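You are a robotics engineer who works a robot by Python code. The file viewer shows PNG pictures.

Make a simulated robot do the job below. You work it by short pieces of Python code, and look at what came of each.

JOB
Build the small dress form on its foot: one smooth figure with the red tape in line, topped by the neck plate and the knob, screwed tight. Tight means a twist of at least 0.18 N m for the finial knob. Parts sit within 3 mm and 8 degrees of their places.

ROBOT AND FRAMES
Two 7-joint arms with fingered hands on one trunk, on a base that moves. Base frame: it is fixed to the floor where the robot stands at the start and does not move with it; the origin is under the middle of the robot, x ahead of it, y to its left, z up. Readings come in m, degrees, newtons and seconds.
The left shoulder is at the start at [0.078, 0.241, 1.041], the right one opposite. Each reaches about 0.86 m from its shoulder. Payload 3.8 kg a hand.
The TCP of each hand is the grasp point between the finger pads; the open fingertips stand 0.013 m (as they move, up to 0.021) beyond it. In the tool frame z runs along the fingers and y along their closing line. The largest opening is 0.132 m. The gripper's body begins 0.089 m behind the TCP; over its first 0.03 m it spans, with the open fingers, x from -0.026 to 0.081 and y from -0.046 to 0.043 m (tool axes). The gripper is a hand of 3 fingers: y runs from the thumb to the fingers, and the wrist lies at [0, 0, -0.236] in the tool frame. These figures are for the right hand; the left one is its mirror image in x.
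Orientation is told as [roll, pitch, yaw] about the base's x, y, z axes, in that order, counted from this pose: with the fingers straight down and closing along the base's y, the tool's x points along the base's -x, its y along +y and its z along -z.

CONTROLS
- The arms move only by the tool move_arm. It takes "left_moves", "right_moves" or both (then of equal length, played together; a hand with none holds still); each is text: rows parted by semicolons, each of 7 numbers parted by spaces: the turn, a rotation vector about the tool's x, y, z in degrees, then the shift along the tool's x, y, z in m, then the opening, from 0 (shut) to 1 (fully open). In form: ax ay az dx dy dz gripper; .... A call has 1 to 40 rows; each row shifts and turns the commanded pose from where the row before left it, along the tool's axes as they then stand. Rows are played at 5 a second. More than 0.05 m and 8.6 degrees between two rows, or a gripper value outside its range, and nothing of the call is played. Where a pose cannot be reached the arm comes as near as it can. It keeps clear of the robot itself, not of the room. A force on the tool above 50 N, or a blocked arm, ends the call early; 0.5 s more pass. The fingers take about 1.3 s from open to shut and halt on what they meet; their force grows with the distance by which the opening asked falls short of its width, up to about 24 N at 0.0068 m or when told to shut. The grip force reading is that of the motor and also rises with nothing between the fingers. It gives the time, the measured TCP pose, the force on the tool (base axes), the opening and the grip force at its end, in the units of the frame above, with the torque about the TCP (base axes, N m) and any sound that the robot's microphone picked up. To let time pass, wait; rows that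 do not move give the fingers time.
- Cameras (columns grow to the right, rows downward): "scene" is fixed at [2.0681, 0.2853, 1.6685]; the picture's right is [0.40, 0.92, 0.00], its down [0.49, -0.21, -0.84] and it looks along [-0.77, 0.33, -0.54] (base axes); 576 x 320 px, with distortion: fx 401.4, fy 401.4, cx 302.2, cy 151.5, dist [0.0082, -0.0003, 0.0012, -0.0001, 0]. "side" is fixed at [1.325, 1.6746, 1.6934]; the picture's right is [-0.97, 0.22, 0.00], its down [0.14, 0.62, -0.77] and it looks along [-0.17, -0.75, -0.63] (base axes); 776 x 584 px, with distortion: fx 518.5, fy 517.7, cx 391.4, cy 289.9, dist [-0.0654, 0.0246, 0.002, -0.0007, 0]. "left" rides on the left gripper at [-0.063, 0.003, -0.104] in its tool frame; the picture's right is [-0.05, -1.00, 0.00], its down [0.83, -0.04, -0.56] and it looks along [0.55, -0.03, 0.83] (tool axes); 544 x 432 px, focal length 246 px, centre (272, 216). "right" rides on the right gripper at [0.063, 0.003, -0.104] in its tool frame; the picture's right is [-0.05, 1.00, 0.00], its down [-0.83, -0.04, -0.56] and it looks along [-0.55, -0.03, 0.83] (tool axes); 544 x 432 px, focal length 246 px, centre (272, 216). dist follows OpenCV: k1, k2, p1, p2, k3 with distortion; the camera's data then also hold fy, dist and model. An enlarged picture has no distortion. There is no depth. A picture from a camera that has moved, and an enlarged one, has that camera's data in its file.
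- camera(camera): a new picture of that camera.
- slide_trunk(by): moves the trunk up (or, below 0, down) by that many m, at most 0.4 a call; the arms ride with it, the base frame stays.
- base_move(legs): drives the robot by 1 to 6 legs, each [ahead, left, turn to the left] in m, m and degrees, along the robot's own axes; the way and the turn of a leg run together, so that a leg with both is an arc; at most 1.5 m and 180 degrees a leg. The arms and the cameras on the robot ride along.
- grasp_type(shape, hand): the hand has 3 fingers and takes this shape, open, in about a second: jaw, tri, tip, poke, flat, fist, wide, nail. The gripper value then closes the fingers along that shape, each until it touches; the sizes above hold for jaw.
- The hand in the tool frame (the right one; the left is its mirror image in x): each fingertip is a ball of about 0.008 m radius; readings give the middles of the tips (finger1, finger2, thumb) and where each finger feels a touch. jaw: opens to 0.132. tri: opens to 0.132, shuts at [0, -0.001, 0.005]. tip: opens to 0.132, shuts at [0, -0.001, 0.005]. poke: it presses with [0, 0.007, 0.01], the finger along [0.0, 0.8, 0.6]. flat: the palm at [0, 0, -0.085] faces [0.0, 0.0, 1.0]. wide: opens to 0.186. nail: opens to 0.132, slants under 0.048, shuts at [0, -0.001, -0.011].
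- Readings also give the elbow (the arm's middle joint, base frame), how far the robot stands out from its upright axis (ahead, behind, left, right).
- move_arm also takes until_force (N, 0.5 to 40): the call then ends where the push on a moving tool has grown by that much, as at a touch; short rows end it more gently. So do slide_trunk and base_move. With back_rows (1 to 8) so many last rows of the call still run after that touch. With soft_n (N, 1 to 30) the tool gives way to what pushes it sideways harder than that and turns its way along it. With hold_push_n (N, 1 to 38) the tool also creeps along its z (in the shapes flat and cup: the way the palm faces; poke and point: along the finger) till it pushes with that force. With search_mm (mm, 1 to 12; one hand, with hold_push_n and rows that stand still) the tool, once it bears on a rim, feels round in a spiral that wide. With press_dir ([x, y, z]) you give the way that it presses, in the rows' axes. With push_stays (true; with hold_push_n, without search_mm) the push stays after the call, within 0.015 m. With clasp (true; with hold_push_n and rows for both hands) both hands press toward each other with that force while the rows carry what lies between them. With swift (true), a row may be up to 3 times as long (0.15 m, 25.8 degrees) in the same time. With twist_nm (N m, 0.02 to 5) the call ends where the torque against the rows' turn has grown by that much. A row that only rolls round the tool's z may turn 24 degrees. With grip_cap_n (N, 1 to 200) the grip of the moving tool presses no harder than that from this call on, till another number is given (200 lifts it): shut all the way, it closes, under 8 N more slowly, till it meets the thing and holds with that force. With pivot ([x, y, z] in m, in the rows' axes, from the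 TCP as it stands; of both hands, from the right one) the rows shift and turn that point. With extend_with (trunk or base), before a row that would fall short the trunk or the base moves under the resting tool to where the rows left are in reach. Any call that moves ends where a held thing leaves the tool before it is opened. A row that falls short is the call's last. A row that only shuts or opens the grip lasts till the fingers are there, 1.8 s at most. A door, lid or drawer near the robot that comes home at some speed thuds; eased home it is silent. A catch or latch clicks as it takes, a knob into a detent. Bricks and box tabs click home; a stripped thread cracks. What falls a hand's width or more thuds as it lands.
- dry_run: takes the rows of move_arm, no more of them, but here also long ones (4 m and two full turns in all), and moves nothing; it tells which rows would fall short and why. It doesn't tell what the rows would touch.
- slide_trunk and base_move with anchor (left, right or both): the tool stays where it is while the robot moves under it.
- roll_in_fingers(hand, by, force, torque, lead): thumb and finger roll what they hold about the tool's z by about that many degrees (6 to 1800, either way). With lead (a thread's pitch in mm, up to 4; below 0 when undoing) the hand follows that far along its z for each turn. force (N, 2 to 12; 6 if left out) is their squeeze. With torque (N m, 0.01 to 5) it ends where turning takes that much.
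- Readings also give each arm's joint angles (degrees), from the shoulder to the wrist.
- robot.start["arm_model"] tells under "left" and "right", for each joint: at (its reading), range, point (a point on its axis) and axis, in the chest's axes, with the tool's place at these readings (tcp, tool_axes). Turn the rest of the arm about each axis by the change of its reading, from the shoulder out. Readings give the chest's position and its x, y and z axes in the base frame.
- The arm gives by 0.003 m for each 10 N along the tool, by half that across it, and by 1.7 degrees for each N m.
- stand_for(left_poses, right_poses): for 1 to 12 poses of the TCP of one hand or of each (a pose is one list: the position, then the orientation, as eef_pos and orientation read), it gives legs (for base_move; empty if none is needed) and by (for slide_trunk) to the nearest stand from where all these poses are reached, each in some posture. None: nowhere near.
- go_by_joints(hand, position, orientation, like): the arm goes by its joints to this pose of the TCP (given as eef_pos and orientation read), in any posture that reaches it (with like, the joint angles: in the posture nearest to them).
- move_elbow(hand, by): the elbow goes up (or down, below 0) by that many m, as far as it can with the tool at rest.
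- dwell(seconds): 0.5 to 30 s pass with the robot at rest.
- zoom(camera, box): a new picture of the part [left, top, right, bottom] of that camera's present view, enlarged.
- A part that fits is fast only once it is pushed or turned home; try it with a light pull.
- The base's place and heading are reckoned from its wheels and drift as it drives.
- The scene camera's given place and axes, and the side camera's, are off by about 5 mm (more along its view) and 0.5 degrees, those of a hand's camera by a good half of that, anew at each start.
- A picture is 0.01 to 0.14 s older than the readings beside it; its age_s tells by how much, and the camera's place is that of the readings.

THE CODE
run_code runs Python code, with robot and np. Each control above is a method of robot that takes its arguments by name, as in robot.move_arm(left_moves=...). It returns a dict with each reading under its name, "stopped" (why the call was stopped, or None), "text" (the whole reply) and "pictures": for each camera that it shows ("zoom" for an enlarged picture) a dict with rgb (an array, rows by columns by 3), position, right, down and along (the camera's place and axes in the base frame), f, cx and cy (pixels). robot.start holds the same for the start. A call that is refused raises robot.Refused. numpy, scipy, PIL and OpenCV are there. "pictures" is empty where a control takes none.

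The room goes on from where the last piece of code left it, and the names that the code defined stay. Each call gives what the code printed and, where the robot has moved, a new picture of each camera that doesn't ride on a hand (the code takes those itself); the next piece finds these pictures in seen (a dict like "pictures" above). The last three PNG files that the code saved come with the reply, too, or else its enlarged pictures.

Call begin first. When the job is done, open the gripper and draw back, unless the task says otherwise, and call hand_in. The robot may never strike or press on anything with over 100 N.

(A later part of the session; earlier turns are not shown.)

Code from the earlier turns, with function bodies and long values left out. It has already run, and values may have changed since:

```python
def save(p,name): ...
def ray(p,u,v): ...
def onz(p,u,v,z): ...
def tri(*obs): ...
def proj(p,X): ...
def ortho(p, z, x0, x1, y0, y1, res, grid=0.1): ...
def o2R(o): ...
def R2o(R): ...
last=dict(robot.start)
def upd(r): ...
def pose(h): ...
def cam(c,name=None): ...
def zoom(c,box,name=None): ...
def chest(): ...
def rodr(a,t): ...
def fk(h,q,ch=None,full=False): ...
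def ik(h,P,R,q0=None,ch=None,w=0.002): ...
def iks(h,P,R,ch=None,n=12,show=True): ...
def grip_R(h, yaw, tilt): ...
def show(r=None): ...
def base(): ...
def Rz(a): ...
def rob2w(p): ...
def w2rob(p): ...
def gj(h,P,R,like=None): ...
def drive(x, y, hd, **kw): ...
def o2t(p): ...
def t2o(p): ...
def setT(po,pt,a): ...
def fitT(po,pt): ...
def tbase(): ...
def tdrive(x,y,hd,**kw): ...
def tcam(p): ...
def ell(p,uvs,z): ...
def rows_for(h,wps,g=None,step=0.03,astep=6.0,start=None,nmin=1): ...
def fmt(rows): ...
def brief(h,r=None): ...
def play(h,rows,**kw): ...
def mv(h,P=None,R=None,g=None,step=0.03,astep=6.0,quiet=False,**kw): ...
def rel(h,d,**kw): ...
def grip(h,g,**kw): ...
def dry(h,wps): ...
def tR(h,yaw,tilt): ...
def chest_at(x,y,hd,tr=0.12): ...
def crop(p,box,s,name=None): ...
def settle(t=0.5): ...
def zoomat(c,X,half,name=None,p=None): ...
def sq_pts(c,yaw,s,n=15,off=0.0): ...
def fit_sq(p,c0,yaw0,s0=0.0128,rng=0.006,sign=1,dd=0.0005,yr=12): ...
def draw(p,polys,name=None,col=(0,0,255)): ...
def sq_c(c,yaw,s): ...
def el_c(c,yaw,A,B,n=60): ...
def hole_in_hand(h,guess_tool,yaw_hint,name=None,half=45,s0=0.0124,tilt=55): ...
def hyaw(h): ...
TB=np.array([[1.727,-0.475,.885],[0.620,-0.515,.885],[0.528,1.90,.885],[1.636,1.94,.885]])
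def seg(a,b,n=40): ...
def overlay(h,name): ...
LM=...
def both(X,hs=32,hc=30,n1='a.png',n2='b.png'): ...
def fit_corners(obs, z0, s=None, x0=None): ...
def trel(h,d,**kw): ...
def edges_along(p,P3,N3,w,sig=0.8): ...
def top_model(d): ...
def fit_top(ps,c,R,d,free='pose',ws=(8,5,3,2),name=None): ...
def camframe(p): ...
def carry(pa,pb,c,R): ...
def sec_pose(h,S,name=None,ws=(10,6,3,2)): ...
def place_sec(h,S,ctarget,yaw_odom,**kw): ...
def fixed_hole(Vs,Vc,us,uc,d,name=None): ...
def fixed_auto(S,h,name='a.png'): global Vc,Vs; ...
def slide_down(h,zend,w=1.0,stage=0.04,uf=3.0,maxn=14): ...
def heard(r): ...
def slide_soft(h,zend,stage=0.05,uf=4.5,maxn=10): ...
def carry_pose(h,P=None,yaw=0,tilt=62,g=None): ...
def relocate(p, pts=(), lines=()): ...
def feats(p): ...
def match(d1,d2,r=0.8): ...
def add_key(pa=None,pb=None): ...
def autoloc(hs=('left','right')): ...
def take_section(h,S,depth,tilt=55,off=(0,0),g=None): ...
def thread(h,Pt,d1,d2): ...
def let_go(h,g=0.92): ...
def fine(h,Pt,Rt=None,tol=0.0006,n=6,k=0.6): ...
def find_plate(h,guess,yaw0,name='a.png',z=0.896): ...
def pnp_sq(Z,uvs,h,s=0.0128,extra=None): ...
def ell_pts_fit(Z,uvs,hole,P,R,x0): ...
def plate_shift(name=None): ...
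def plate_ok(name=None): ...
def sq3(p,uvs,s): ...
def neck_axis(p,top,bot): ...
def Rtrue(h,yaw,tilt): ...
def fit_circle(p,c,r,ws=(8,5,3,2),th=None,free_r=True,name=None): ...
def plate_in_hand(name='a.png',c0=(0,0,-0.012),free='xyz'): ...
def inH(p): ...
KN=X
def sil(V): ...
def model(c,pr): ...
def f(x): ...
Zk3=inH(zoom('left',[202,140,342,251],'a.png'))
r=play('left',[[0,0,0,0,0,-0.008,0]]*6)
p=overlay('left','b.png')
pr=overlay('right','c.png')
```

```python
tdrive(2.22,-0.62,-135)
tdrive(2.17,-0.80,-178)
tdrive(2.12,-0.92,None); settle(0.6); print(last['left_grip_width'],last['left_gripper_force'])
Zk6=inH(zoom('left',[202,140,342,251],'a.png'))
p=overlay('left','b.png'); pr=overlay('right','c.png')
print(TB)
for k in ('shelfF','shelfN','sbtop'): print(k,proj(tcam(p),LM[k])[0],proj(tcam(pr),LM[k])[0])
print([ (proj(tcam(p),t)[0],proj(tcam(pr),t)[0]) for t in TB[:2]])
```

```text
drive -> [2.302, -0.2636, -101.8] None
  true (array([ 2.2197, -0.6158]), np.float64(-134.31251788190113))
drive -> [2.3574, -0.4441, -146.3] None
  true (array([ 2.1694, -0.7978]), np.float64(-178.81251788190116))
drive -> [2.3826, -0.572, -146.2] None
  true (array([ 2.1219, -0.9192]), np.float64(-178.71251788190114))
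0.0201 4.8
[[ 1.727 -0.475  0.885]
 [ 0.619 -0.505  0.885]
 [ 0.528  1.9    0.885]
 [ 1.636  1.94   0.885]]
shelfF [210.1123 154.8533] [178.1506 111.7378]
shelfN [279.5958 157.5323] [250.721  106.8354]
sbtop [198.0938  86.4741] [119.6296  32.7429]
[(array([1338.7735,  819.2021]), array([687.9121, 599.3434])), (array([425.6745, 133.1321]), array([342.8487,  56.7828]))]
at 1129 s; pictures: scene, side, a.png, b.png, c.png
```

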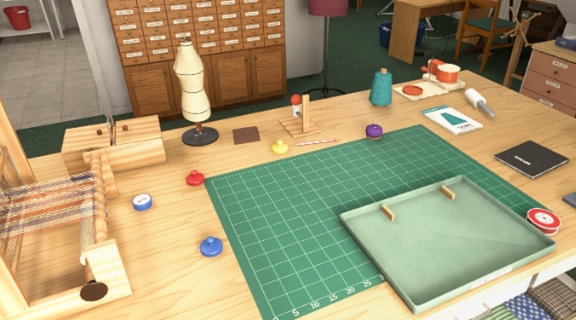

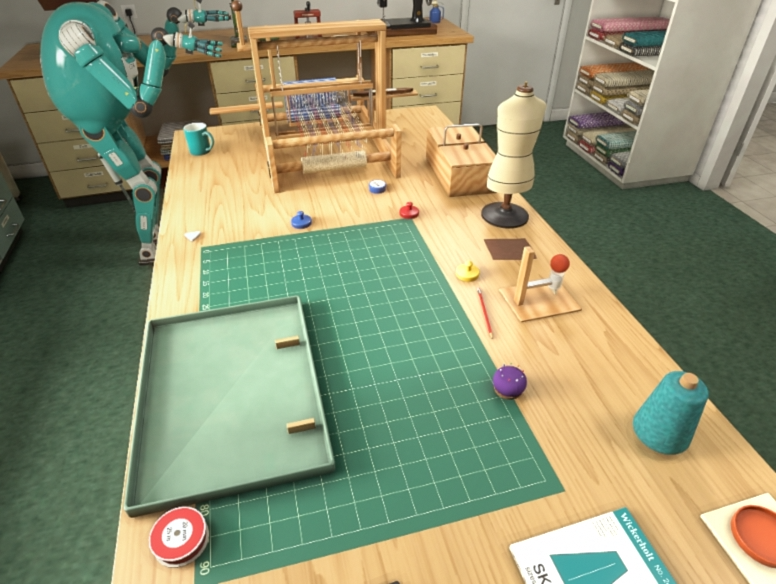

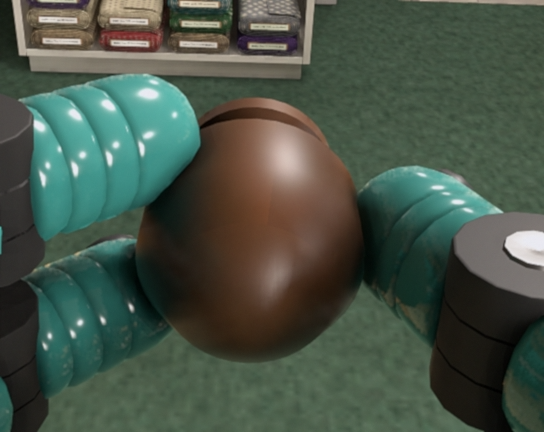

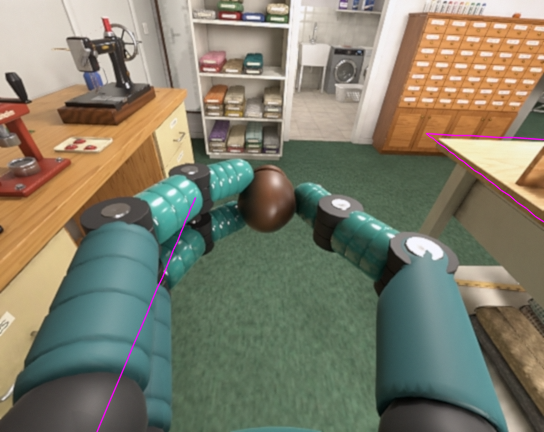

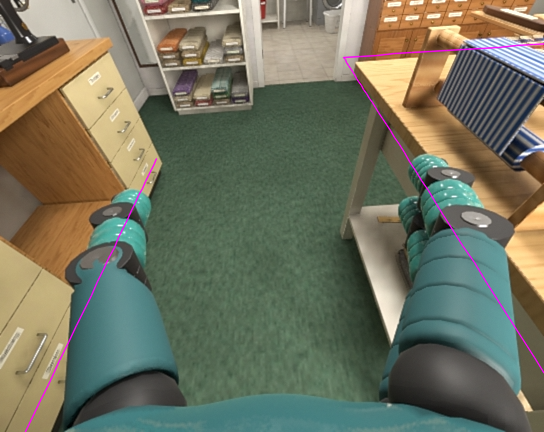

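```python
relocate(pr,pts=[((178,114),LM['shelfF']),((252,110),LM['shelfN']),((110,38),LM['sbtop']),((355,61),TB[1])])
tdrive(2.05,-1.04,None)
tdrive(1.05,-1.05,None); settle(0.6)
pr=overlay('right','c.png'); p=overlay('left','b.png')
for k in ('shelfF','shelfN','sbtop'): print(k,proj(tcam(p),LM[k])[0],proj(tcam(pr),LM[k])[0])
Zk6=inH(zoom('left',[202,140,342,251],'a.png'))
```

```text
shift [-0.0841 -0.0462 -0.9334] res [-2.5  2.2 -2.1  0.7  4.5 -0.6 -1.3  2.7] (array([ 2.0378, -0.9656]), np.float64(-179.64596050153273))
drive -> [2.4317, -0.6294, -146.5] None
  true (array([ 2.0472, -1.0404]), np.float64(-179.94596050153274))
drive -> [1.6476, -1.1566, -146.0] None
  true (array([ 1.1024, -1.0481]), np.float64(-179.44596050153274))
shelfF [195.2538 211.643 ] [157.7637 171.7068]
shelfN [292.8084 213.8415] [255.7653 164.8988]
sbtop [142.4897 172.4578] [  0.2596 131.3999]
at 1137 s; pictures: scene, side, c.png, b.png, a.png
```

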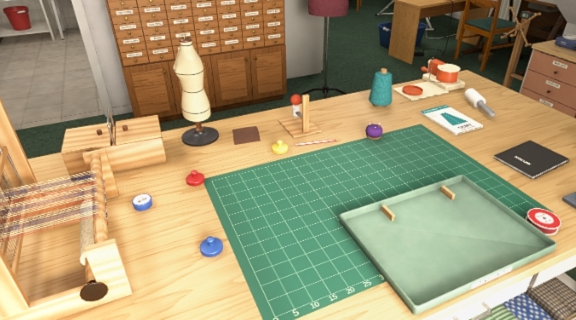

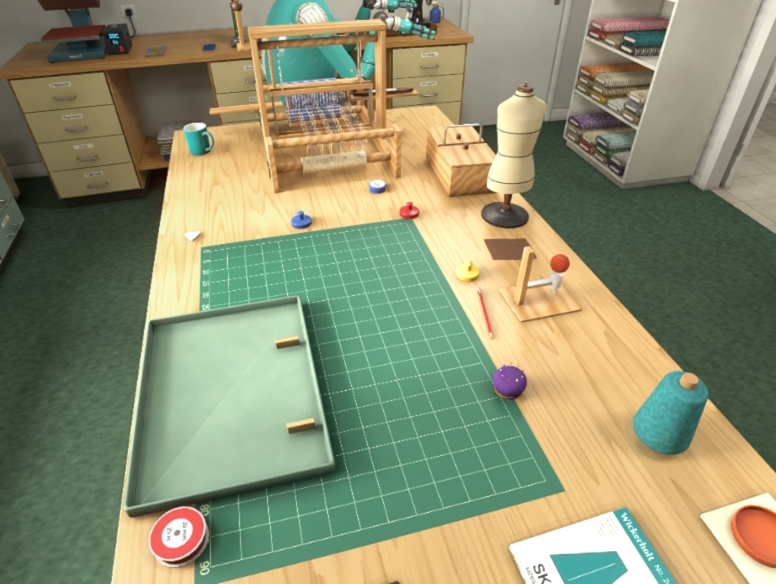

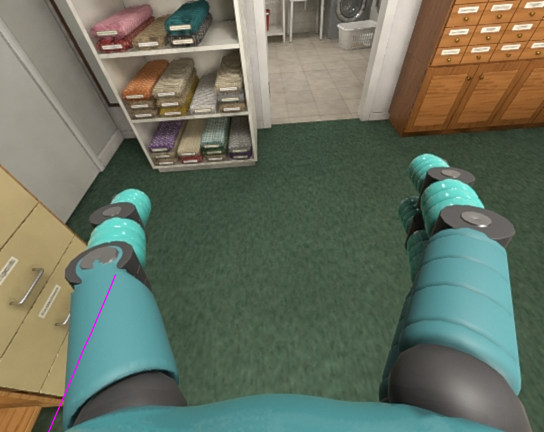

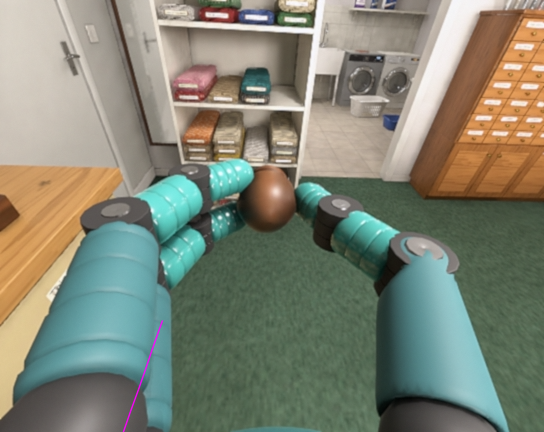

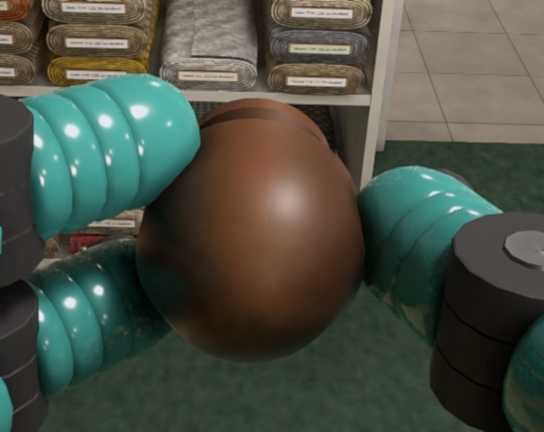

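```python
tdrive(0.0,-1.03,92); settle(0.6)
pr=overlay('right','c.png'); p=overlay('left','b.png')
print([(k,proj(tcam(pr),LM[k])[0]) for k in('foot','ball','pin')],proj(tcam(pr),TB[1]))
Zk6=inH(zoom('left',[202,140,342,251],'a.png'))
```

```text
drive -> [0.7103, -1.7625, 121.8] None
  true (array([-0.0136, -1.0371]), np.float64(88.35403949846727))
[('foot', array([405.1535,  39.3334])), ('ball', array([385.4418,  -5.3984])), ('pin', array([406.0618,   4.9657]))] [[667.7682 326.0117]]
at 1147 s; pictures: scene, side, c.png, b.png, a.png
```

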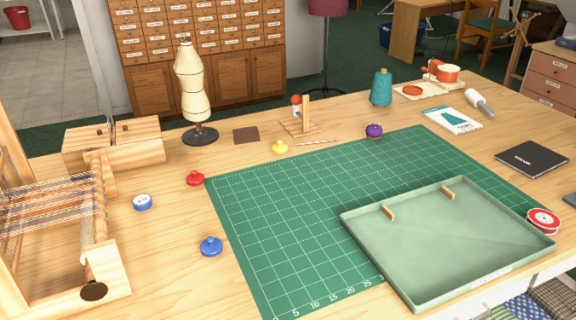

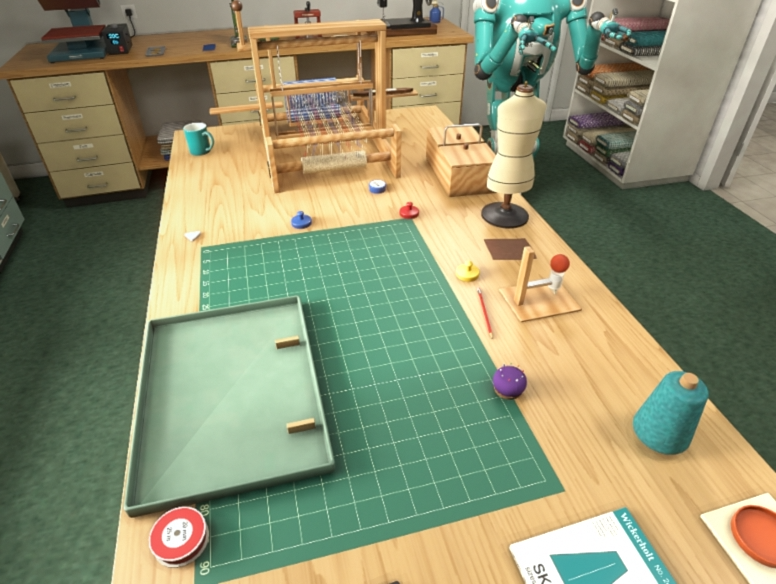

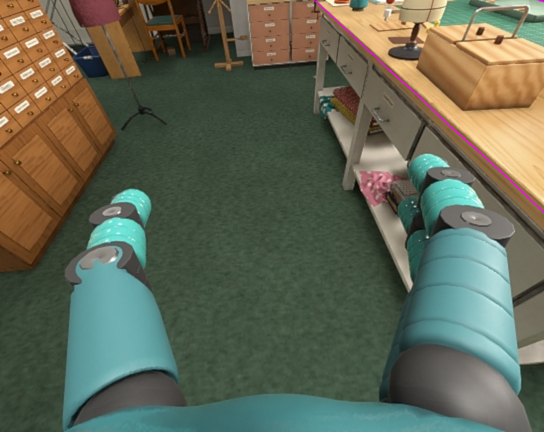

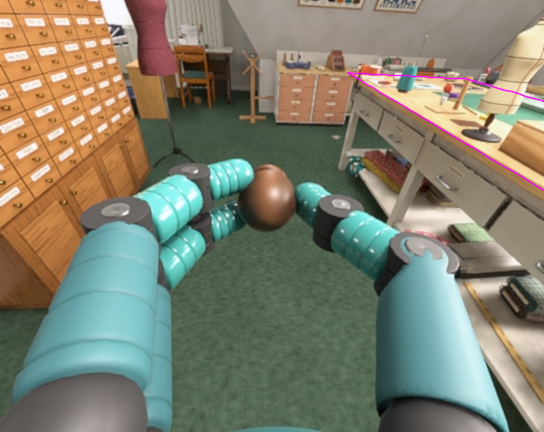

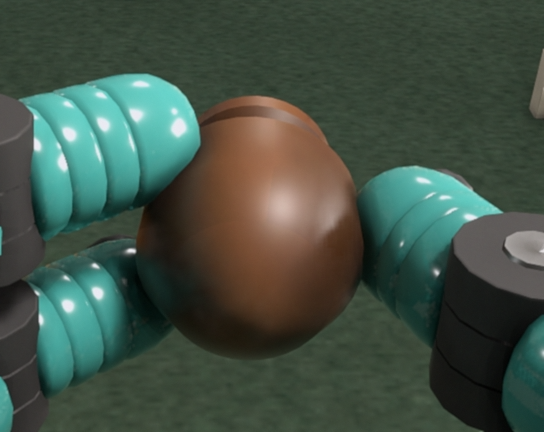

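```python
tdrive(-0.16,0.40,0); settle(0.6)
pr=overlay('right','c.png'); p=overlay('left','b.png')
print([(k,proj(tcam(p),LM[k])[0],proj(tcam(pr),LM[k])[0]) for k in('foot','ball','pin','post')])
Zk6=inH(zoom('left',[202,140,342,251],'a.png'))
```

```text
drive -> [-0.1521, -0.6775, 30.9] None
  true (array([-0.1352,  0.3436]), np.float64(-2.5459605015327327))
[('foot', array([291.2987, 229.5098]), array([ 89.9506, 174.5824])), ('ball', array([ 70.2573, 180.1167]), array([-147.6797,  144.5437])), ('pin', array([ 36.6463, 162.3521]), array([-109.2155,  132.9158])), ('post', array([ 83.9877, 129.0091]), array([-137.8834,   89.4492]))]
at 1158 s; pictures: scene, side, c.png, b.png, a.png
```

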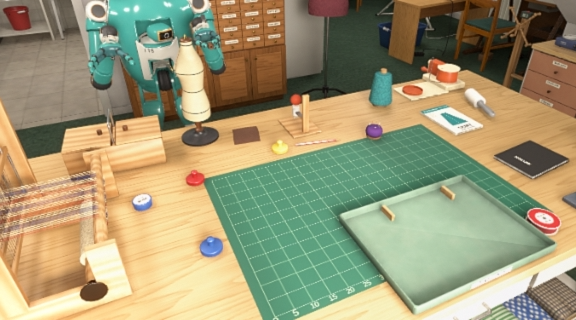

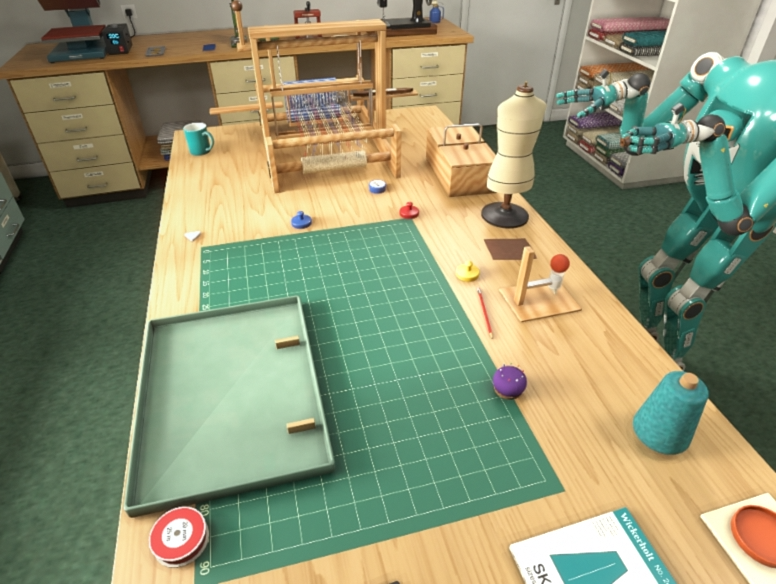

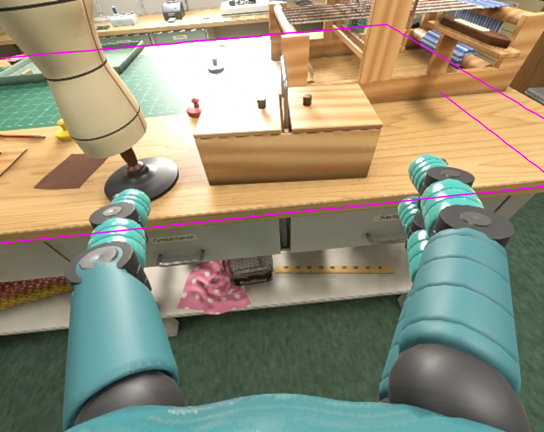

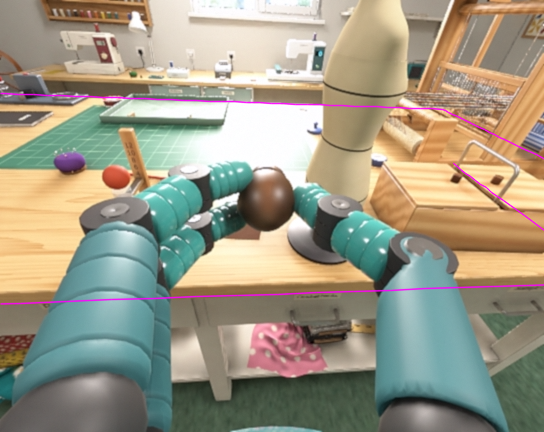

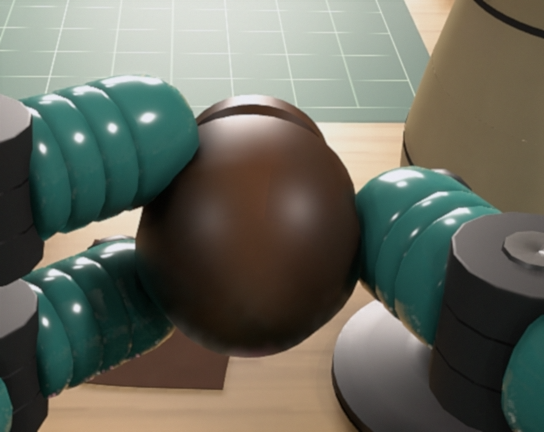

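```python
relocate(p,pts=[((69,161),LM['pin']),((116,177),LM['ball']),((126,129),LM['post'])])
print(proj(tcam(pr),LM['foot']),proj(tcam(p),LM['foot']))
b,a=base()
mv('left',rob2w([0.50,0.33,1.17]),grip_R('left',a-15,75),step=0.02,astep=4)
r=upd(robot.move_elbow(hand='left',by=0.35)); brief('left',r)
r=upd(robot.move_elbow(hand='right',by=0.3)); brief('right',r)
mv('right',rob2w([0.40,-0.32,1.27]),grip_R('right',a+15,55))
settle(0.5); print(last['stands out'],last['left_elbow'],last['right_elbow'],last['left_grip_width'])
Zk6=inH(zoom('left',[202,140,342,251],'a.png'))
```

```text
shift [-0.0109  0.0668  0.1661] res [-0.  -0.1 -0.1  0.6  0.1 -0.8] (array([-0.1461,  0.4103]), np.float64(-2.379858477966536))
[[129.8724 167.9381]] [[326.9365 226.1305]]
left odom [ 0.1056 -0.138   1.1704] true [0.3654 0.7199 1.1704] ori [0.8, -74.9, 15.1] F [0.8, -0.1, 0.2] T [0.03, -0.01, 0.0] w 0.0202 gf 4.8 q [33, 32, 30, 133, 48, -89, 92] stop: None
left odom [ 0.1056 -0.1381  1.1707] true [0.3653 0.7199 1.1707] ori [0.7, -75.1, 15.3] F [0.0, -0.7, -0.1] T [-0.02, 0.02, 0.01] w 0.0205 gf 4.8 q [-31, 105, 41, 129, 32, -25, 166] stop: None
right odom [ 0.4203 -0.558   1.1022] true [0.398  0.1961 1.1022] ori [-0.3, 75.0, -149.2] F [-0.4, 1.0, -0.2] T [0.01, 0.0, 0.0] w 0.1321 gf 0.1 q [64, 65, -54, 133, 10, -81, 172] stop: None
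right odom [ 0.356  -0.7472  1.2686] true [0.2404 0.0732 1.2686] ori [0.1, 54.9, -133.7] F [0.4, -0.2, 0.3] T [-0.02, 0.04, 0.02] w 0.1321 gf 0.1 q [31, 91, 31, 128, 93, -83, 125] stop: None
[0.522, 0.28, 0.629, 0.628] [-0.4123, -0.1892, 1.2642] [0.2071, -1.114, 1.2123] 0.0205
at 1169 s; pictures: scene, side, a.png
```

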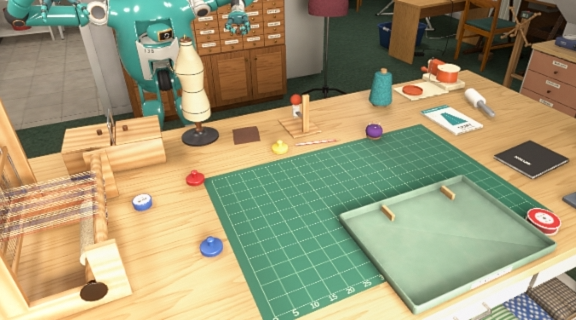

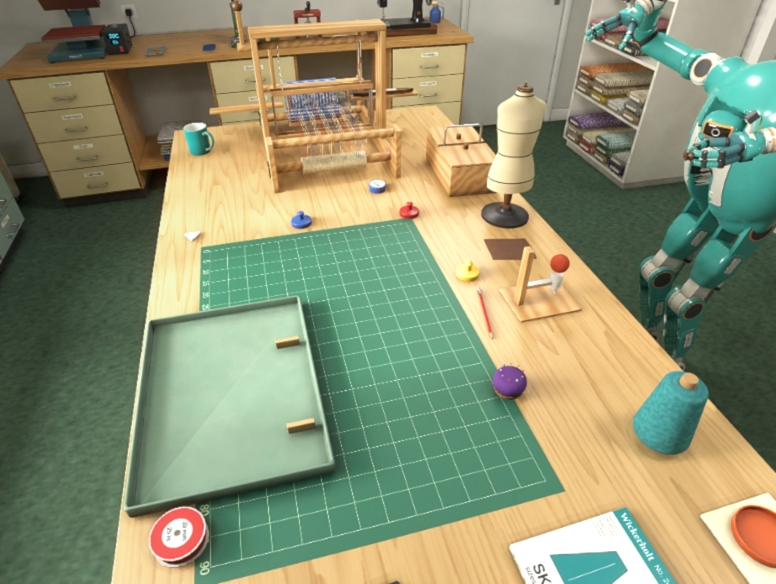

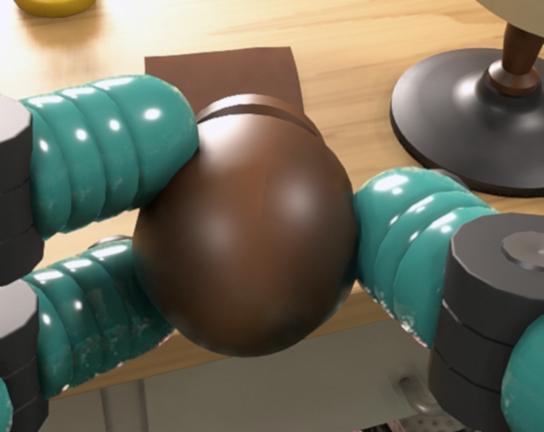

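```python
tdrive(0.08,0.45,0); settle(0.5)
p=cam('left','a.png'); q=tcam(p)
print([(k,np.round(proj(q,LM[k])[0])) for k in('foot','ball','pin','post')])
```

```text
drive -> [0.0169, -0.5213, 33.1] None
  true (array([0.0809, 0.4482]), np.float64(-0.17985847796654753))
[('foot', array([424., 228.])), ('ball', array([202., 221.])), ('pin', array([ 80., 187.])), ('post', array([190., 152.]))]
at 1172 s; pictures: scene, side, a.png
```

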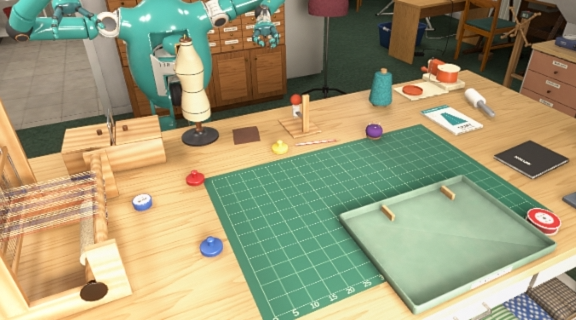

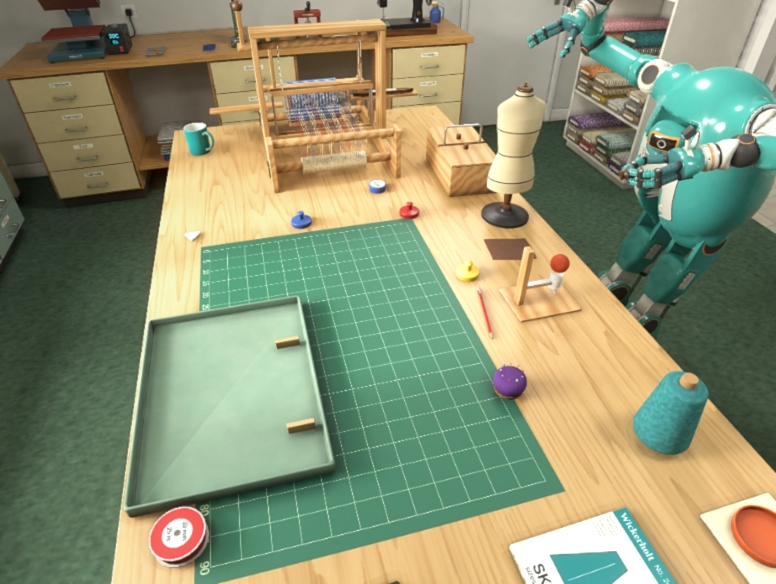

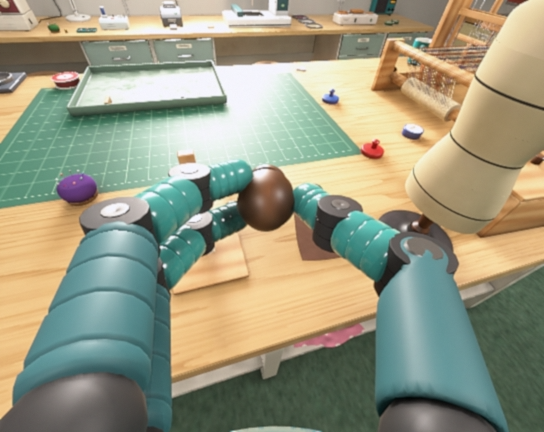

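```python
relocate(p,pts=[((76,188),LM['pin']),((186.5,153),LM['post']),((413,129),LM['tape'])])
tdrive(0.262,0.45,0); settle(0.5)
print(last['trunk travel left (down, up)'],last['chest position'])
p=cam('left','a.png'); q=tcam(p)
print([(k,np.round(proj(q,LM[k])[0])) for k in('foot','ball','pin','post','tape')])
SP=np.array([0.655,0.69,0.905])
w=[(t2o([0.70,0.72,1.12]),tR('left',-30,35)),(t2o(SP+[0,0,0.10]),tR('left',-45,0)),(t2o(SP),tR('left',-45,0))]
dry('left',w)
```

```text
shift [ 0.0009 -0.0044 -0.182 ] res [ 0.1  0.6 -0.8 -0.1  1.7 -2.8] (array([0.0817, 0.4438]), np.float64(-0.3618976607139359))
drive -> [0.1574, -0.4199, 33.1] None
  true (array([0.2549, 0.4509]), np.float64(-0.3618976607139359))
[-0.477, 0.005] [0.1478, -0.4273, 1.1798]
[('foot', array([506., 328.])), ('ball', array([214., 363.])), ('pin', array([ 51., 264.])), ('post', array([196., 254.])), ('tape', array([461., 163.]))]
every row is in reach
left fingertips at the last pose, as now bent (base frame): [[0.375, 0.014, 0.901], [0.352, 0.02, 0.9], [0.356, -0.018, 0.901]]
at 1175 s; pictures: scene, side, a.png
```

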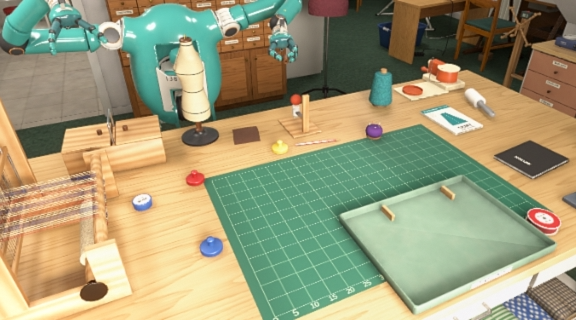

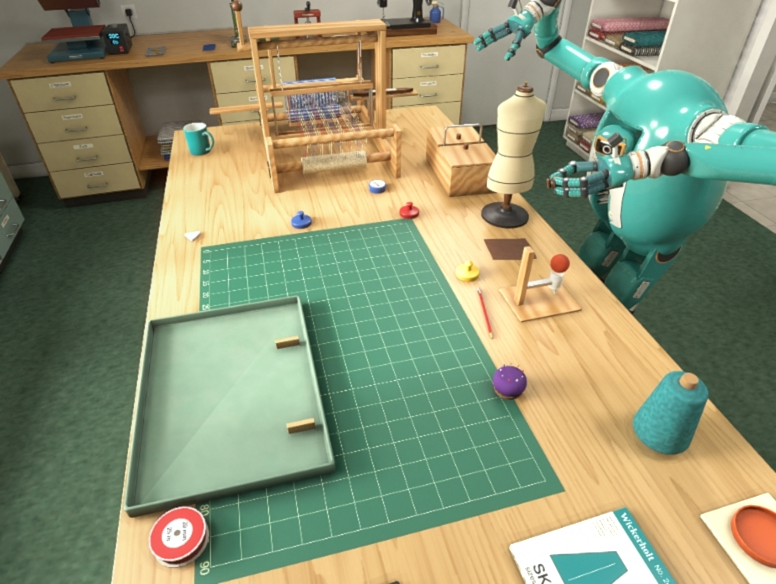

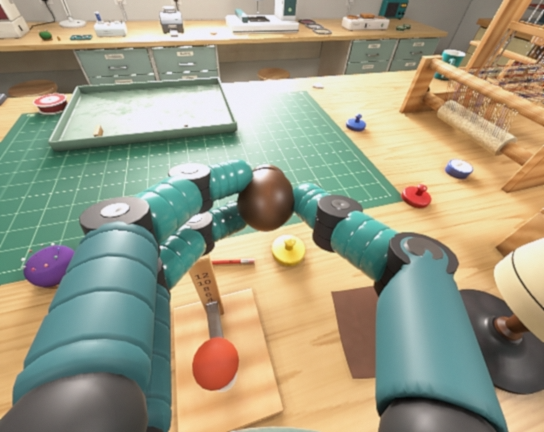

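```python
P,R=pose('left'); zoomat('scene',o2t(P+R@[0,0,0.02]),20,'a.png')
mv('left',*w[0],step=0.02,astep=4); mv('left',*w[1],step=0.02,astep=4); settle(0.6)
Zk6=inH(zoom('left',[202,140,342,251],'b.png')); cam('left','c.png')
```

```text
left odom [0.3822 0.0491 1.1208] true [0.701  0.7182 1.1208] ori [0.4, -35.4, 3.3] F [-0.1, 0.2, 0.8] T [0.02, 0.02, -0.01] w 0.0202 gf 6.1 q [-33, 120, 54, 119, 108, -50, 106] stop: None
left odom [0.3572 0.0001 1.0052] true [0.6531 0.6911 1.0052] ori [-0.3, 0.1, -12.0] F [-0.2, 0.4, -0.4] T [-0.02, 0.0, -0.03] w 0.0206 gf 5.1 q [-46, 146, 53, 109, 120, -64, 92] stop: None
at 1180 s; pictures: scene, side, a.png, b.png, c.png
```

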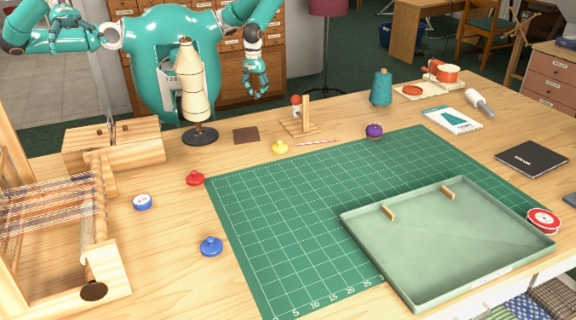

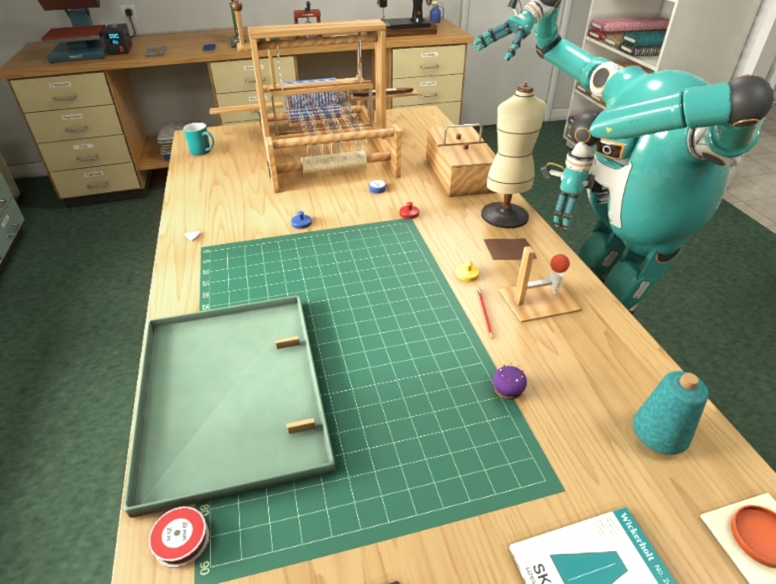

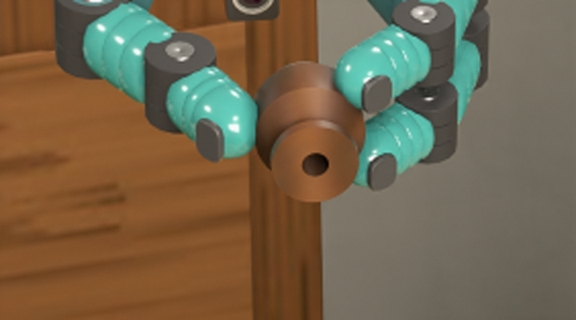

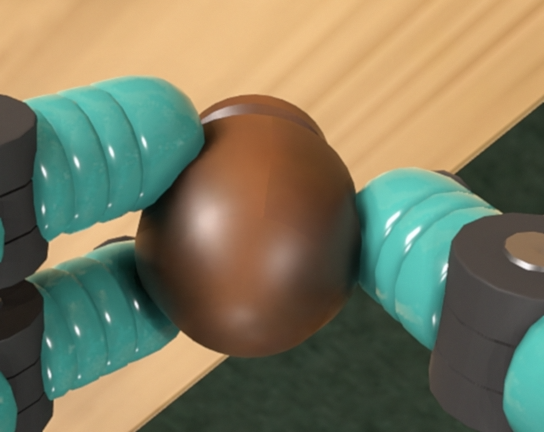

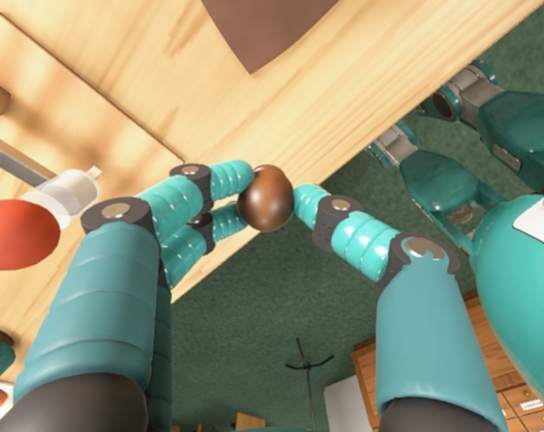

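```python
mv('left',t2o(SP+[0,0,0.02]),w[2][1],step=0.015)
r=play('left',[[0,0,0,0,0,0.002,0]]*14,until_force=2.5); brief('left',r); r=settle(0.6); print(r['left_mean force'],pose('left')[0])
Zk6=inH(zoom('left',[202,140,342,251],'a.png'))
zoomat('scene',SP,22,'b.png')
```

```text
left odom [ 0.3587 -0.0029  0.9243] true [0.6527 0.6878 0.9243] ori [-0.2, 0.1, -11.3] F [-0.3, -0.4, -0.3] T [0.0, 0.0, -0.01] w 0.0206 gf 5.5 q [-66, 147, 64, 109, 106, -60, 99] stop: None
   MISS [-0.0007 -0.0031 -0.0007] 0.3
left odom [ 0.3587 -0.0027  0.9242] true [0.6528 0.688  0.9242] ori [-0.3, 0.1, -11.3] F [-0.5, 0.4, 0.2] T [0.01, -0.02, -0.02] w 0.0206 gf 6.3 q [-66, 147, 64, 109, 106, -60, 99] stop: None
[0.5, 0.02, -0.06] [ 0.3588 -0.0027  0.9244]
at 1183 s; pictures: scene, side, a.png, b.png
```

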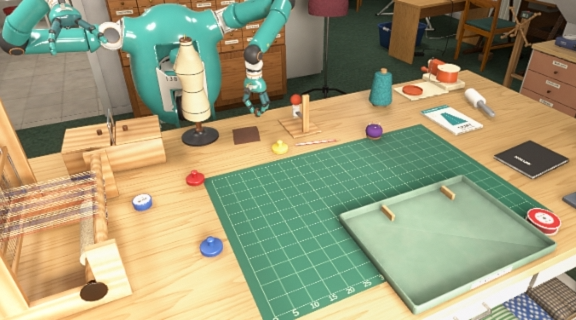

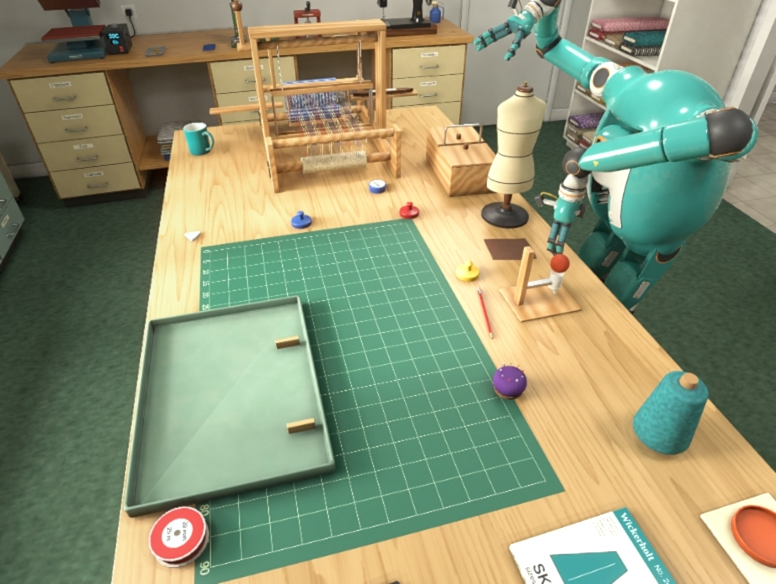

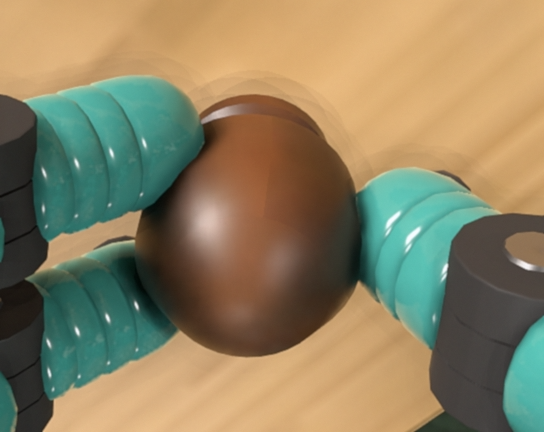

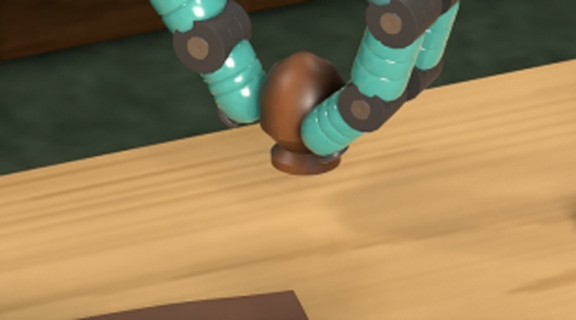

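```python
print(r['text'][:600])
r=play('left',[[0,0,0,0,0,-0.01,0]]*4); settle(0.6); brief('left',r)
r=upd(robot.slide_trunk(by=-0.03,until_force=4)); settle(0.6); brief('left',r); brief('right',r); print(last['trunk travel left (down, up)'],last['chest position'])
dry('left',[(np.r_[pose('left')[0][:2],0.90],None)])
```

```text
t: 1182.9
left_eef_pos: [0.3588, -0.0027, 0.9244]
left_orientation: [-0.3, 0.1, -11.3]
left_wrist_force: [0.5, 0.1, -0.7]
left_mean force: [0.5, 0.02, -0.06]
left_ft_torque: [-0.01, -0.01, 0.0]
left_grip_width: 0.0206
left_gripper_force: 5.9
left_shape: jaw
left_fingertips: [[-0.0124, 0.0173, 0.0043], [0.0119, 0.0188, 0.0046], [0.0003, -0.0176, 0.0041]]
left_touch: [[-0.0086, 0.0125, 0.0044], [0.0087, 0.014, 0.0053], [-0.0001, -0.0113, 0.0037]]
left_joint angles: [-66.0, 146.7, 64.0, 109.0, 106.1, -60.0, 99.2]
left_elbow: [0.1053, 0.0648, 1.3034]
right_eef_pos: [0.6686, -0.4686, 1.2697]
right_
left odom [0.3587 0.0009 0.9655] true [0.6548 0.691  0.9655] ori [-0.3, 0.1, -11.3] F [0.3, -0.1, -1.3] T [0.01, 0.02, 0.0] w 0.0206 gf 6.2 q [-60, 145, 63, 109, 111, -64, 97] stop: None
left odom [0.3567 0.     0.935 ] true [0.6526 0.6913 0.935 ] ori [-0.2, 0.1, -11.3] F [0.1, 0.0, 0.4] T [0.0, 0.0, 0.01] w 0.0206 gf 5.6 q [-34, 146, 41, 116, 119, -54, 96] stop: None
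right odom [ 0.6689 -0.4697  1.2398] true [0.6541 0.1273 1.2398] ori [0.2, 54.8, -131.5] F [0.3, 0.4, 0.6] T [-0.03, -0.01, 0.0] w 0.1321 gf 0.1 q [32, 90, 43, 130, 95, -89, 127] stop: None
[-0.447, 0.035] [0.1672, -0.4143, 1.1509]
every row is in reach
left fingertips at the last pose, as now bent (base frame): [[0.372, 0.014, 0.897], [0.349, 0.02, 0.896], [0.354, -0.018, 0.897]]
at 1188 s; pictures: scene, side
```

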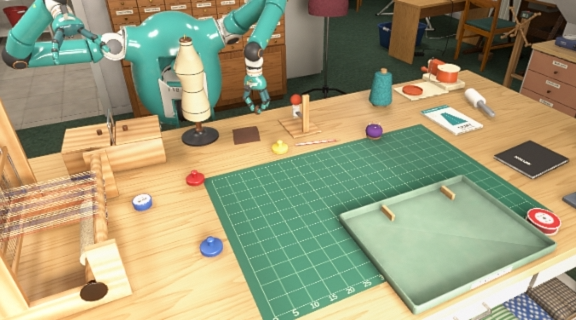

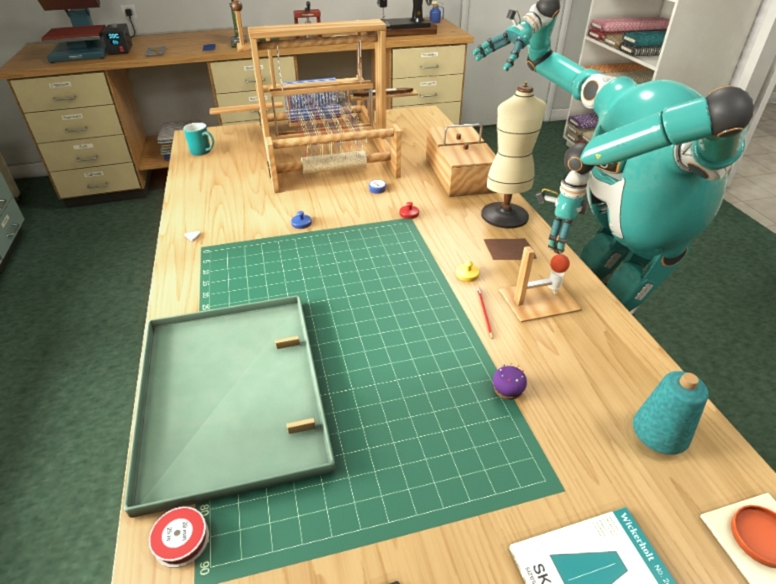

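```python
r=play('left',[[0,0,0,0,0,0.004,0]]*4+[[0,0,0,0,0,0.002,0]]*11,until_force=2.5); brief('left',r); r=settle(0.6); print(r['left_mean force'],pose('left')[0])
Zk6=inH(zoom('left',[202,140,342,251],'a.png'))
zoomat('scene',SP,22,'b.png')
```

```text
left odom [0.3575 0.0001 0.9031] true [0.6534 0.691  0.9031] ori [-0.2, 0.1, -11.3] F [0.1, 0.5, 0.0] T [-0.01, -0.02, -0.04] w 0.0205 gf 6.7 q [-45, 145, 50, 116, 110, -54, 101] stop: stopped in row 15 (left hand): the force on the tool changed by as much as was asked; the commanded pose now lies on the row's line, as far along as the tool got
[0.3, -0.08, 0.78] [0.3575 0.0002 0.9031]
at 1192 s; pictures: scene, side, a.png, b.png
```

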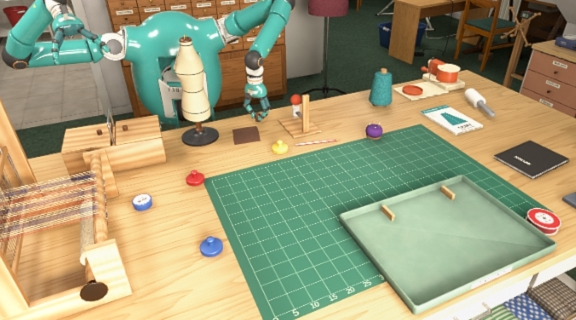

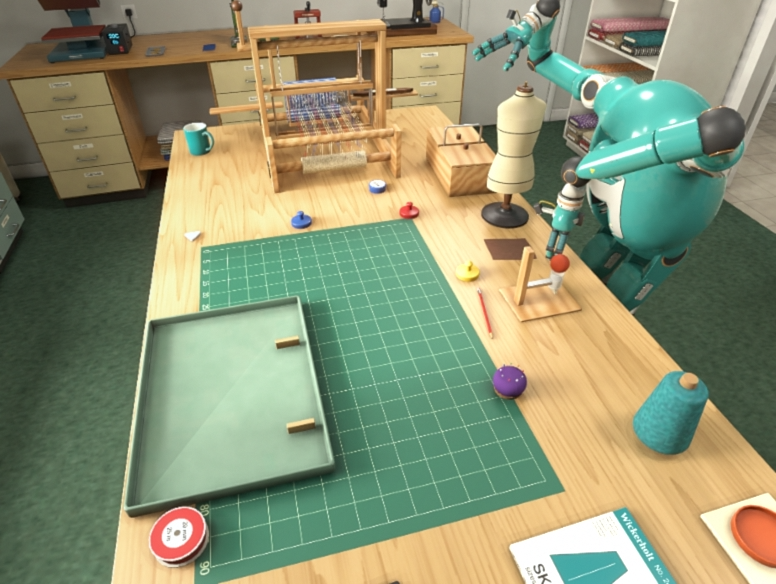

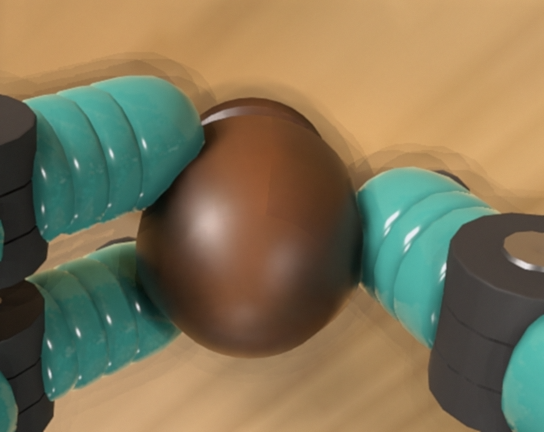

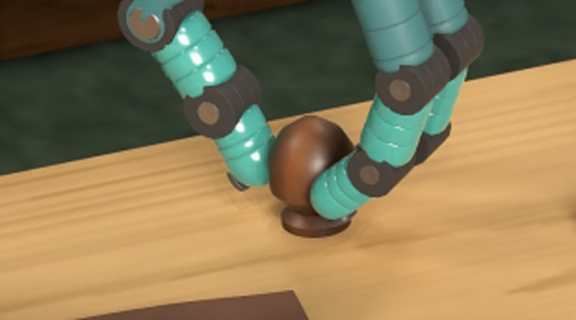

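```python
r=play('left',[[0,0,0,0,0,0,0.2],[0,0,0,0,0,0,0.28],[0,0,0,0,0,0,0.38]]); settle(0.6); brief('left',r)
Zk7=inH(zoom('left',[202,140,342,251],'a.png'))
PK=pose('left')
r=play('left',[[0,0,0,0,0,-0.015,0.38]]*10); brief('left',r)
r=upd(robot.slide_trunk(by=0.03)); settle(0.6); brief('left',r); print(last['trunk travel left (down, up)'])
zoomat('scene',SP,22,'b.png')
iks('left',t2o([0.6934,0.453,1.32]),tR('left',-60,0));
dry('left',[(t2o([0.66,0.68,1.25]),tR('left',-70,0)),(t2o([0.675,0.60,1.325]),tR('left',-88,0)),(t2o([0.6934,0.453,1.325]),tR('left',-88,0))])
```

```text
left odom [0.3576 0.0002 0.9028] true [0.6535 0.691  0.9028] ori [-0.3, 0.1, -11.3] F [0.3, -0.4, -0.3] T [0.04, -0.02, 0.04] w 0.0497 gf 0.1 q [-45, 145, 50, 116, 110, -54, 100] stop: None
left odom [ 0.3584 -0.0018  1.0534] true [0.6531 0.6889 1.0534] ori [-0.2, 0.0, -11.3] F [0.1, 0.5, 0.3] T [-0.02, 0.01, 0.01] w 0.0497 gf 0.0 q [-28, 138, 57, 111, 124, -77, 94] stop: None
left odom [0.358  0.0009 1.0813] true [0.6542 0.6913 1.0813] ori [-0.1, 0.0, -11.4] F [-0.9, -0.1, 0.6] T [-0.04, -0.04, 0.0] w 0.0497 gf 0.0 q [-30, 147, 45, 106, 132, -70, 86] stop: None
[-0.476, 0.005]
left [145.  32. -97.  51. -43. 109. -99.] err 0.0000 margin 6 elbow [ 0.25 -0.11  1.44]
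left [ 141.   32.  -87.   51.  129. -112.   84.] err 0.0000 margin 3 elbow [ 0.26 -0.1   1.43]
left [ 160.   -8.  142.   50. -121. -115.   31.] err 0.0001 margin 0 elbow [ 0.29 -0.3   1.42]
left hand would fall short: row 2, 3, 4, 5, 6 (row 2: joint 2 at its end (1 is at the shoulder); short by 0.005 m and 1.0 degrees; another posture of the arm reaches the last pose; with extend_with the robot looks for a place from which the rows are in reach)
left fingertips at the last pose, as now bent (base frame): [[0.556, -0.167, 1.319], [0.542, -0.148, 1.32], [0.494, -0.197, 1.321]]
at 1199 s; pictures: scene, side, a.png, b.png
```

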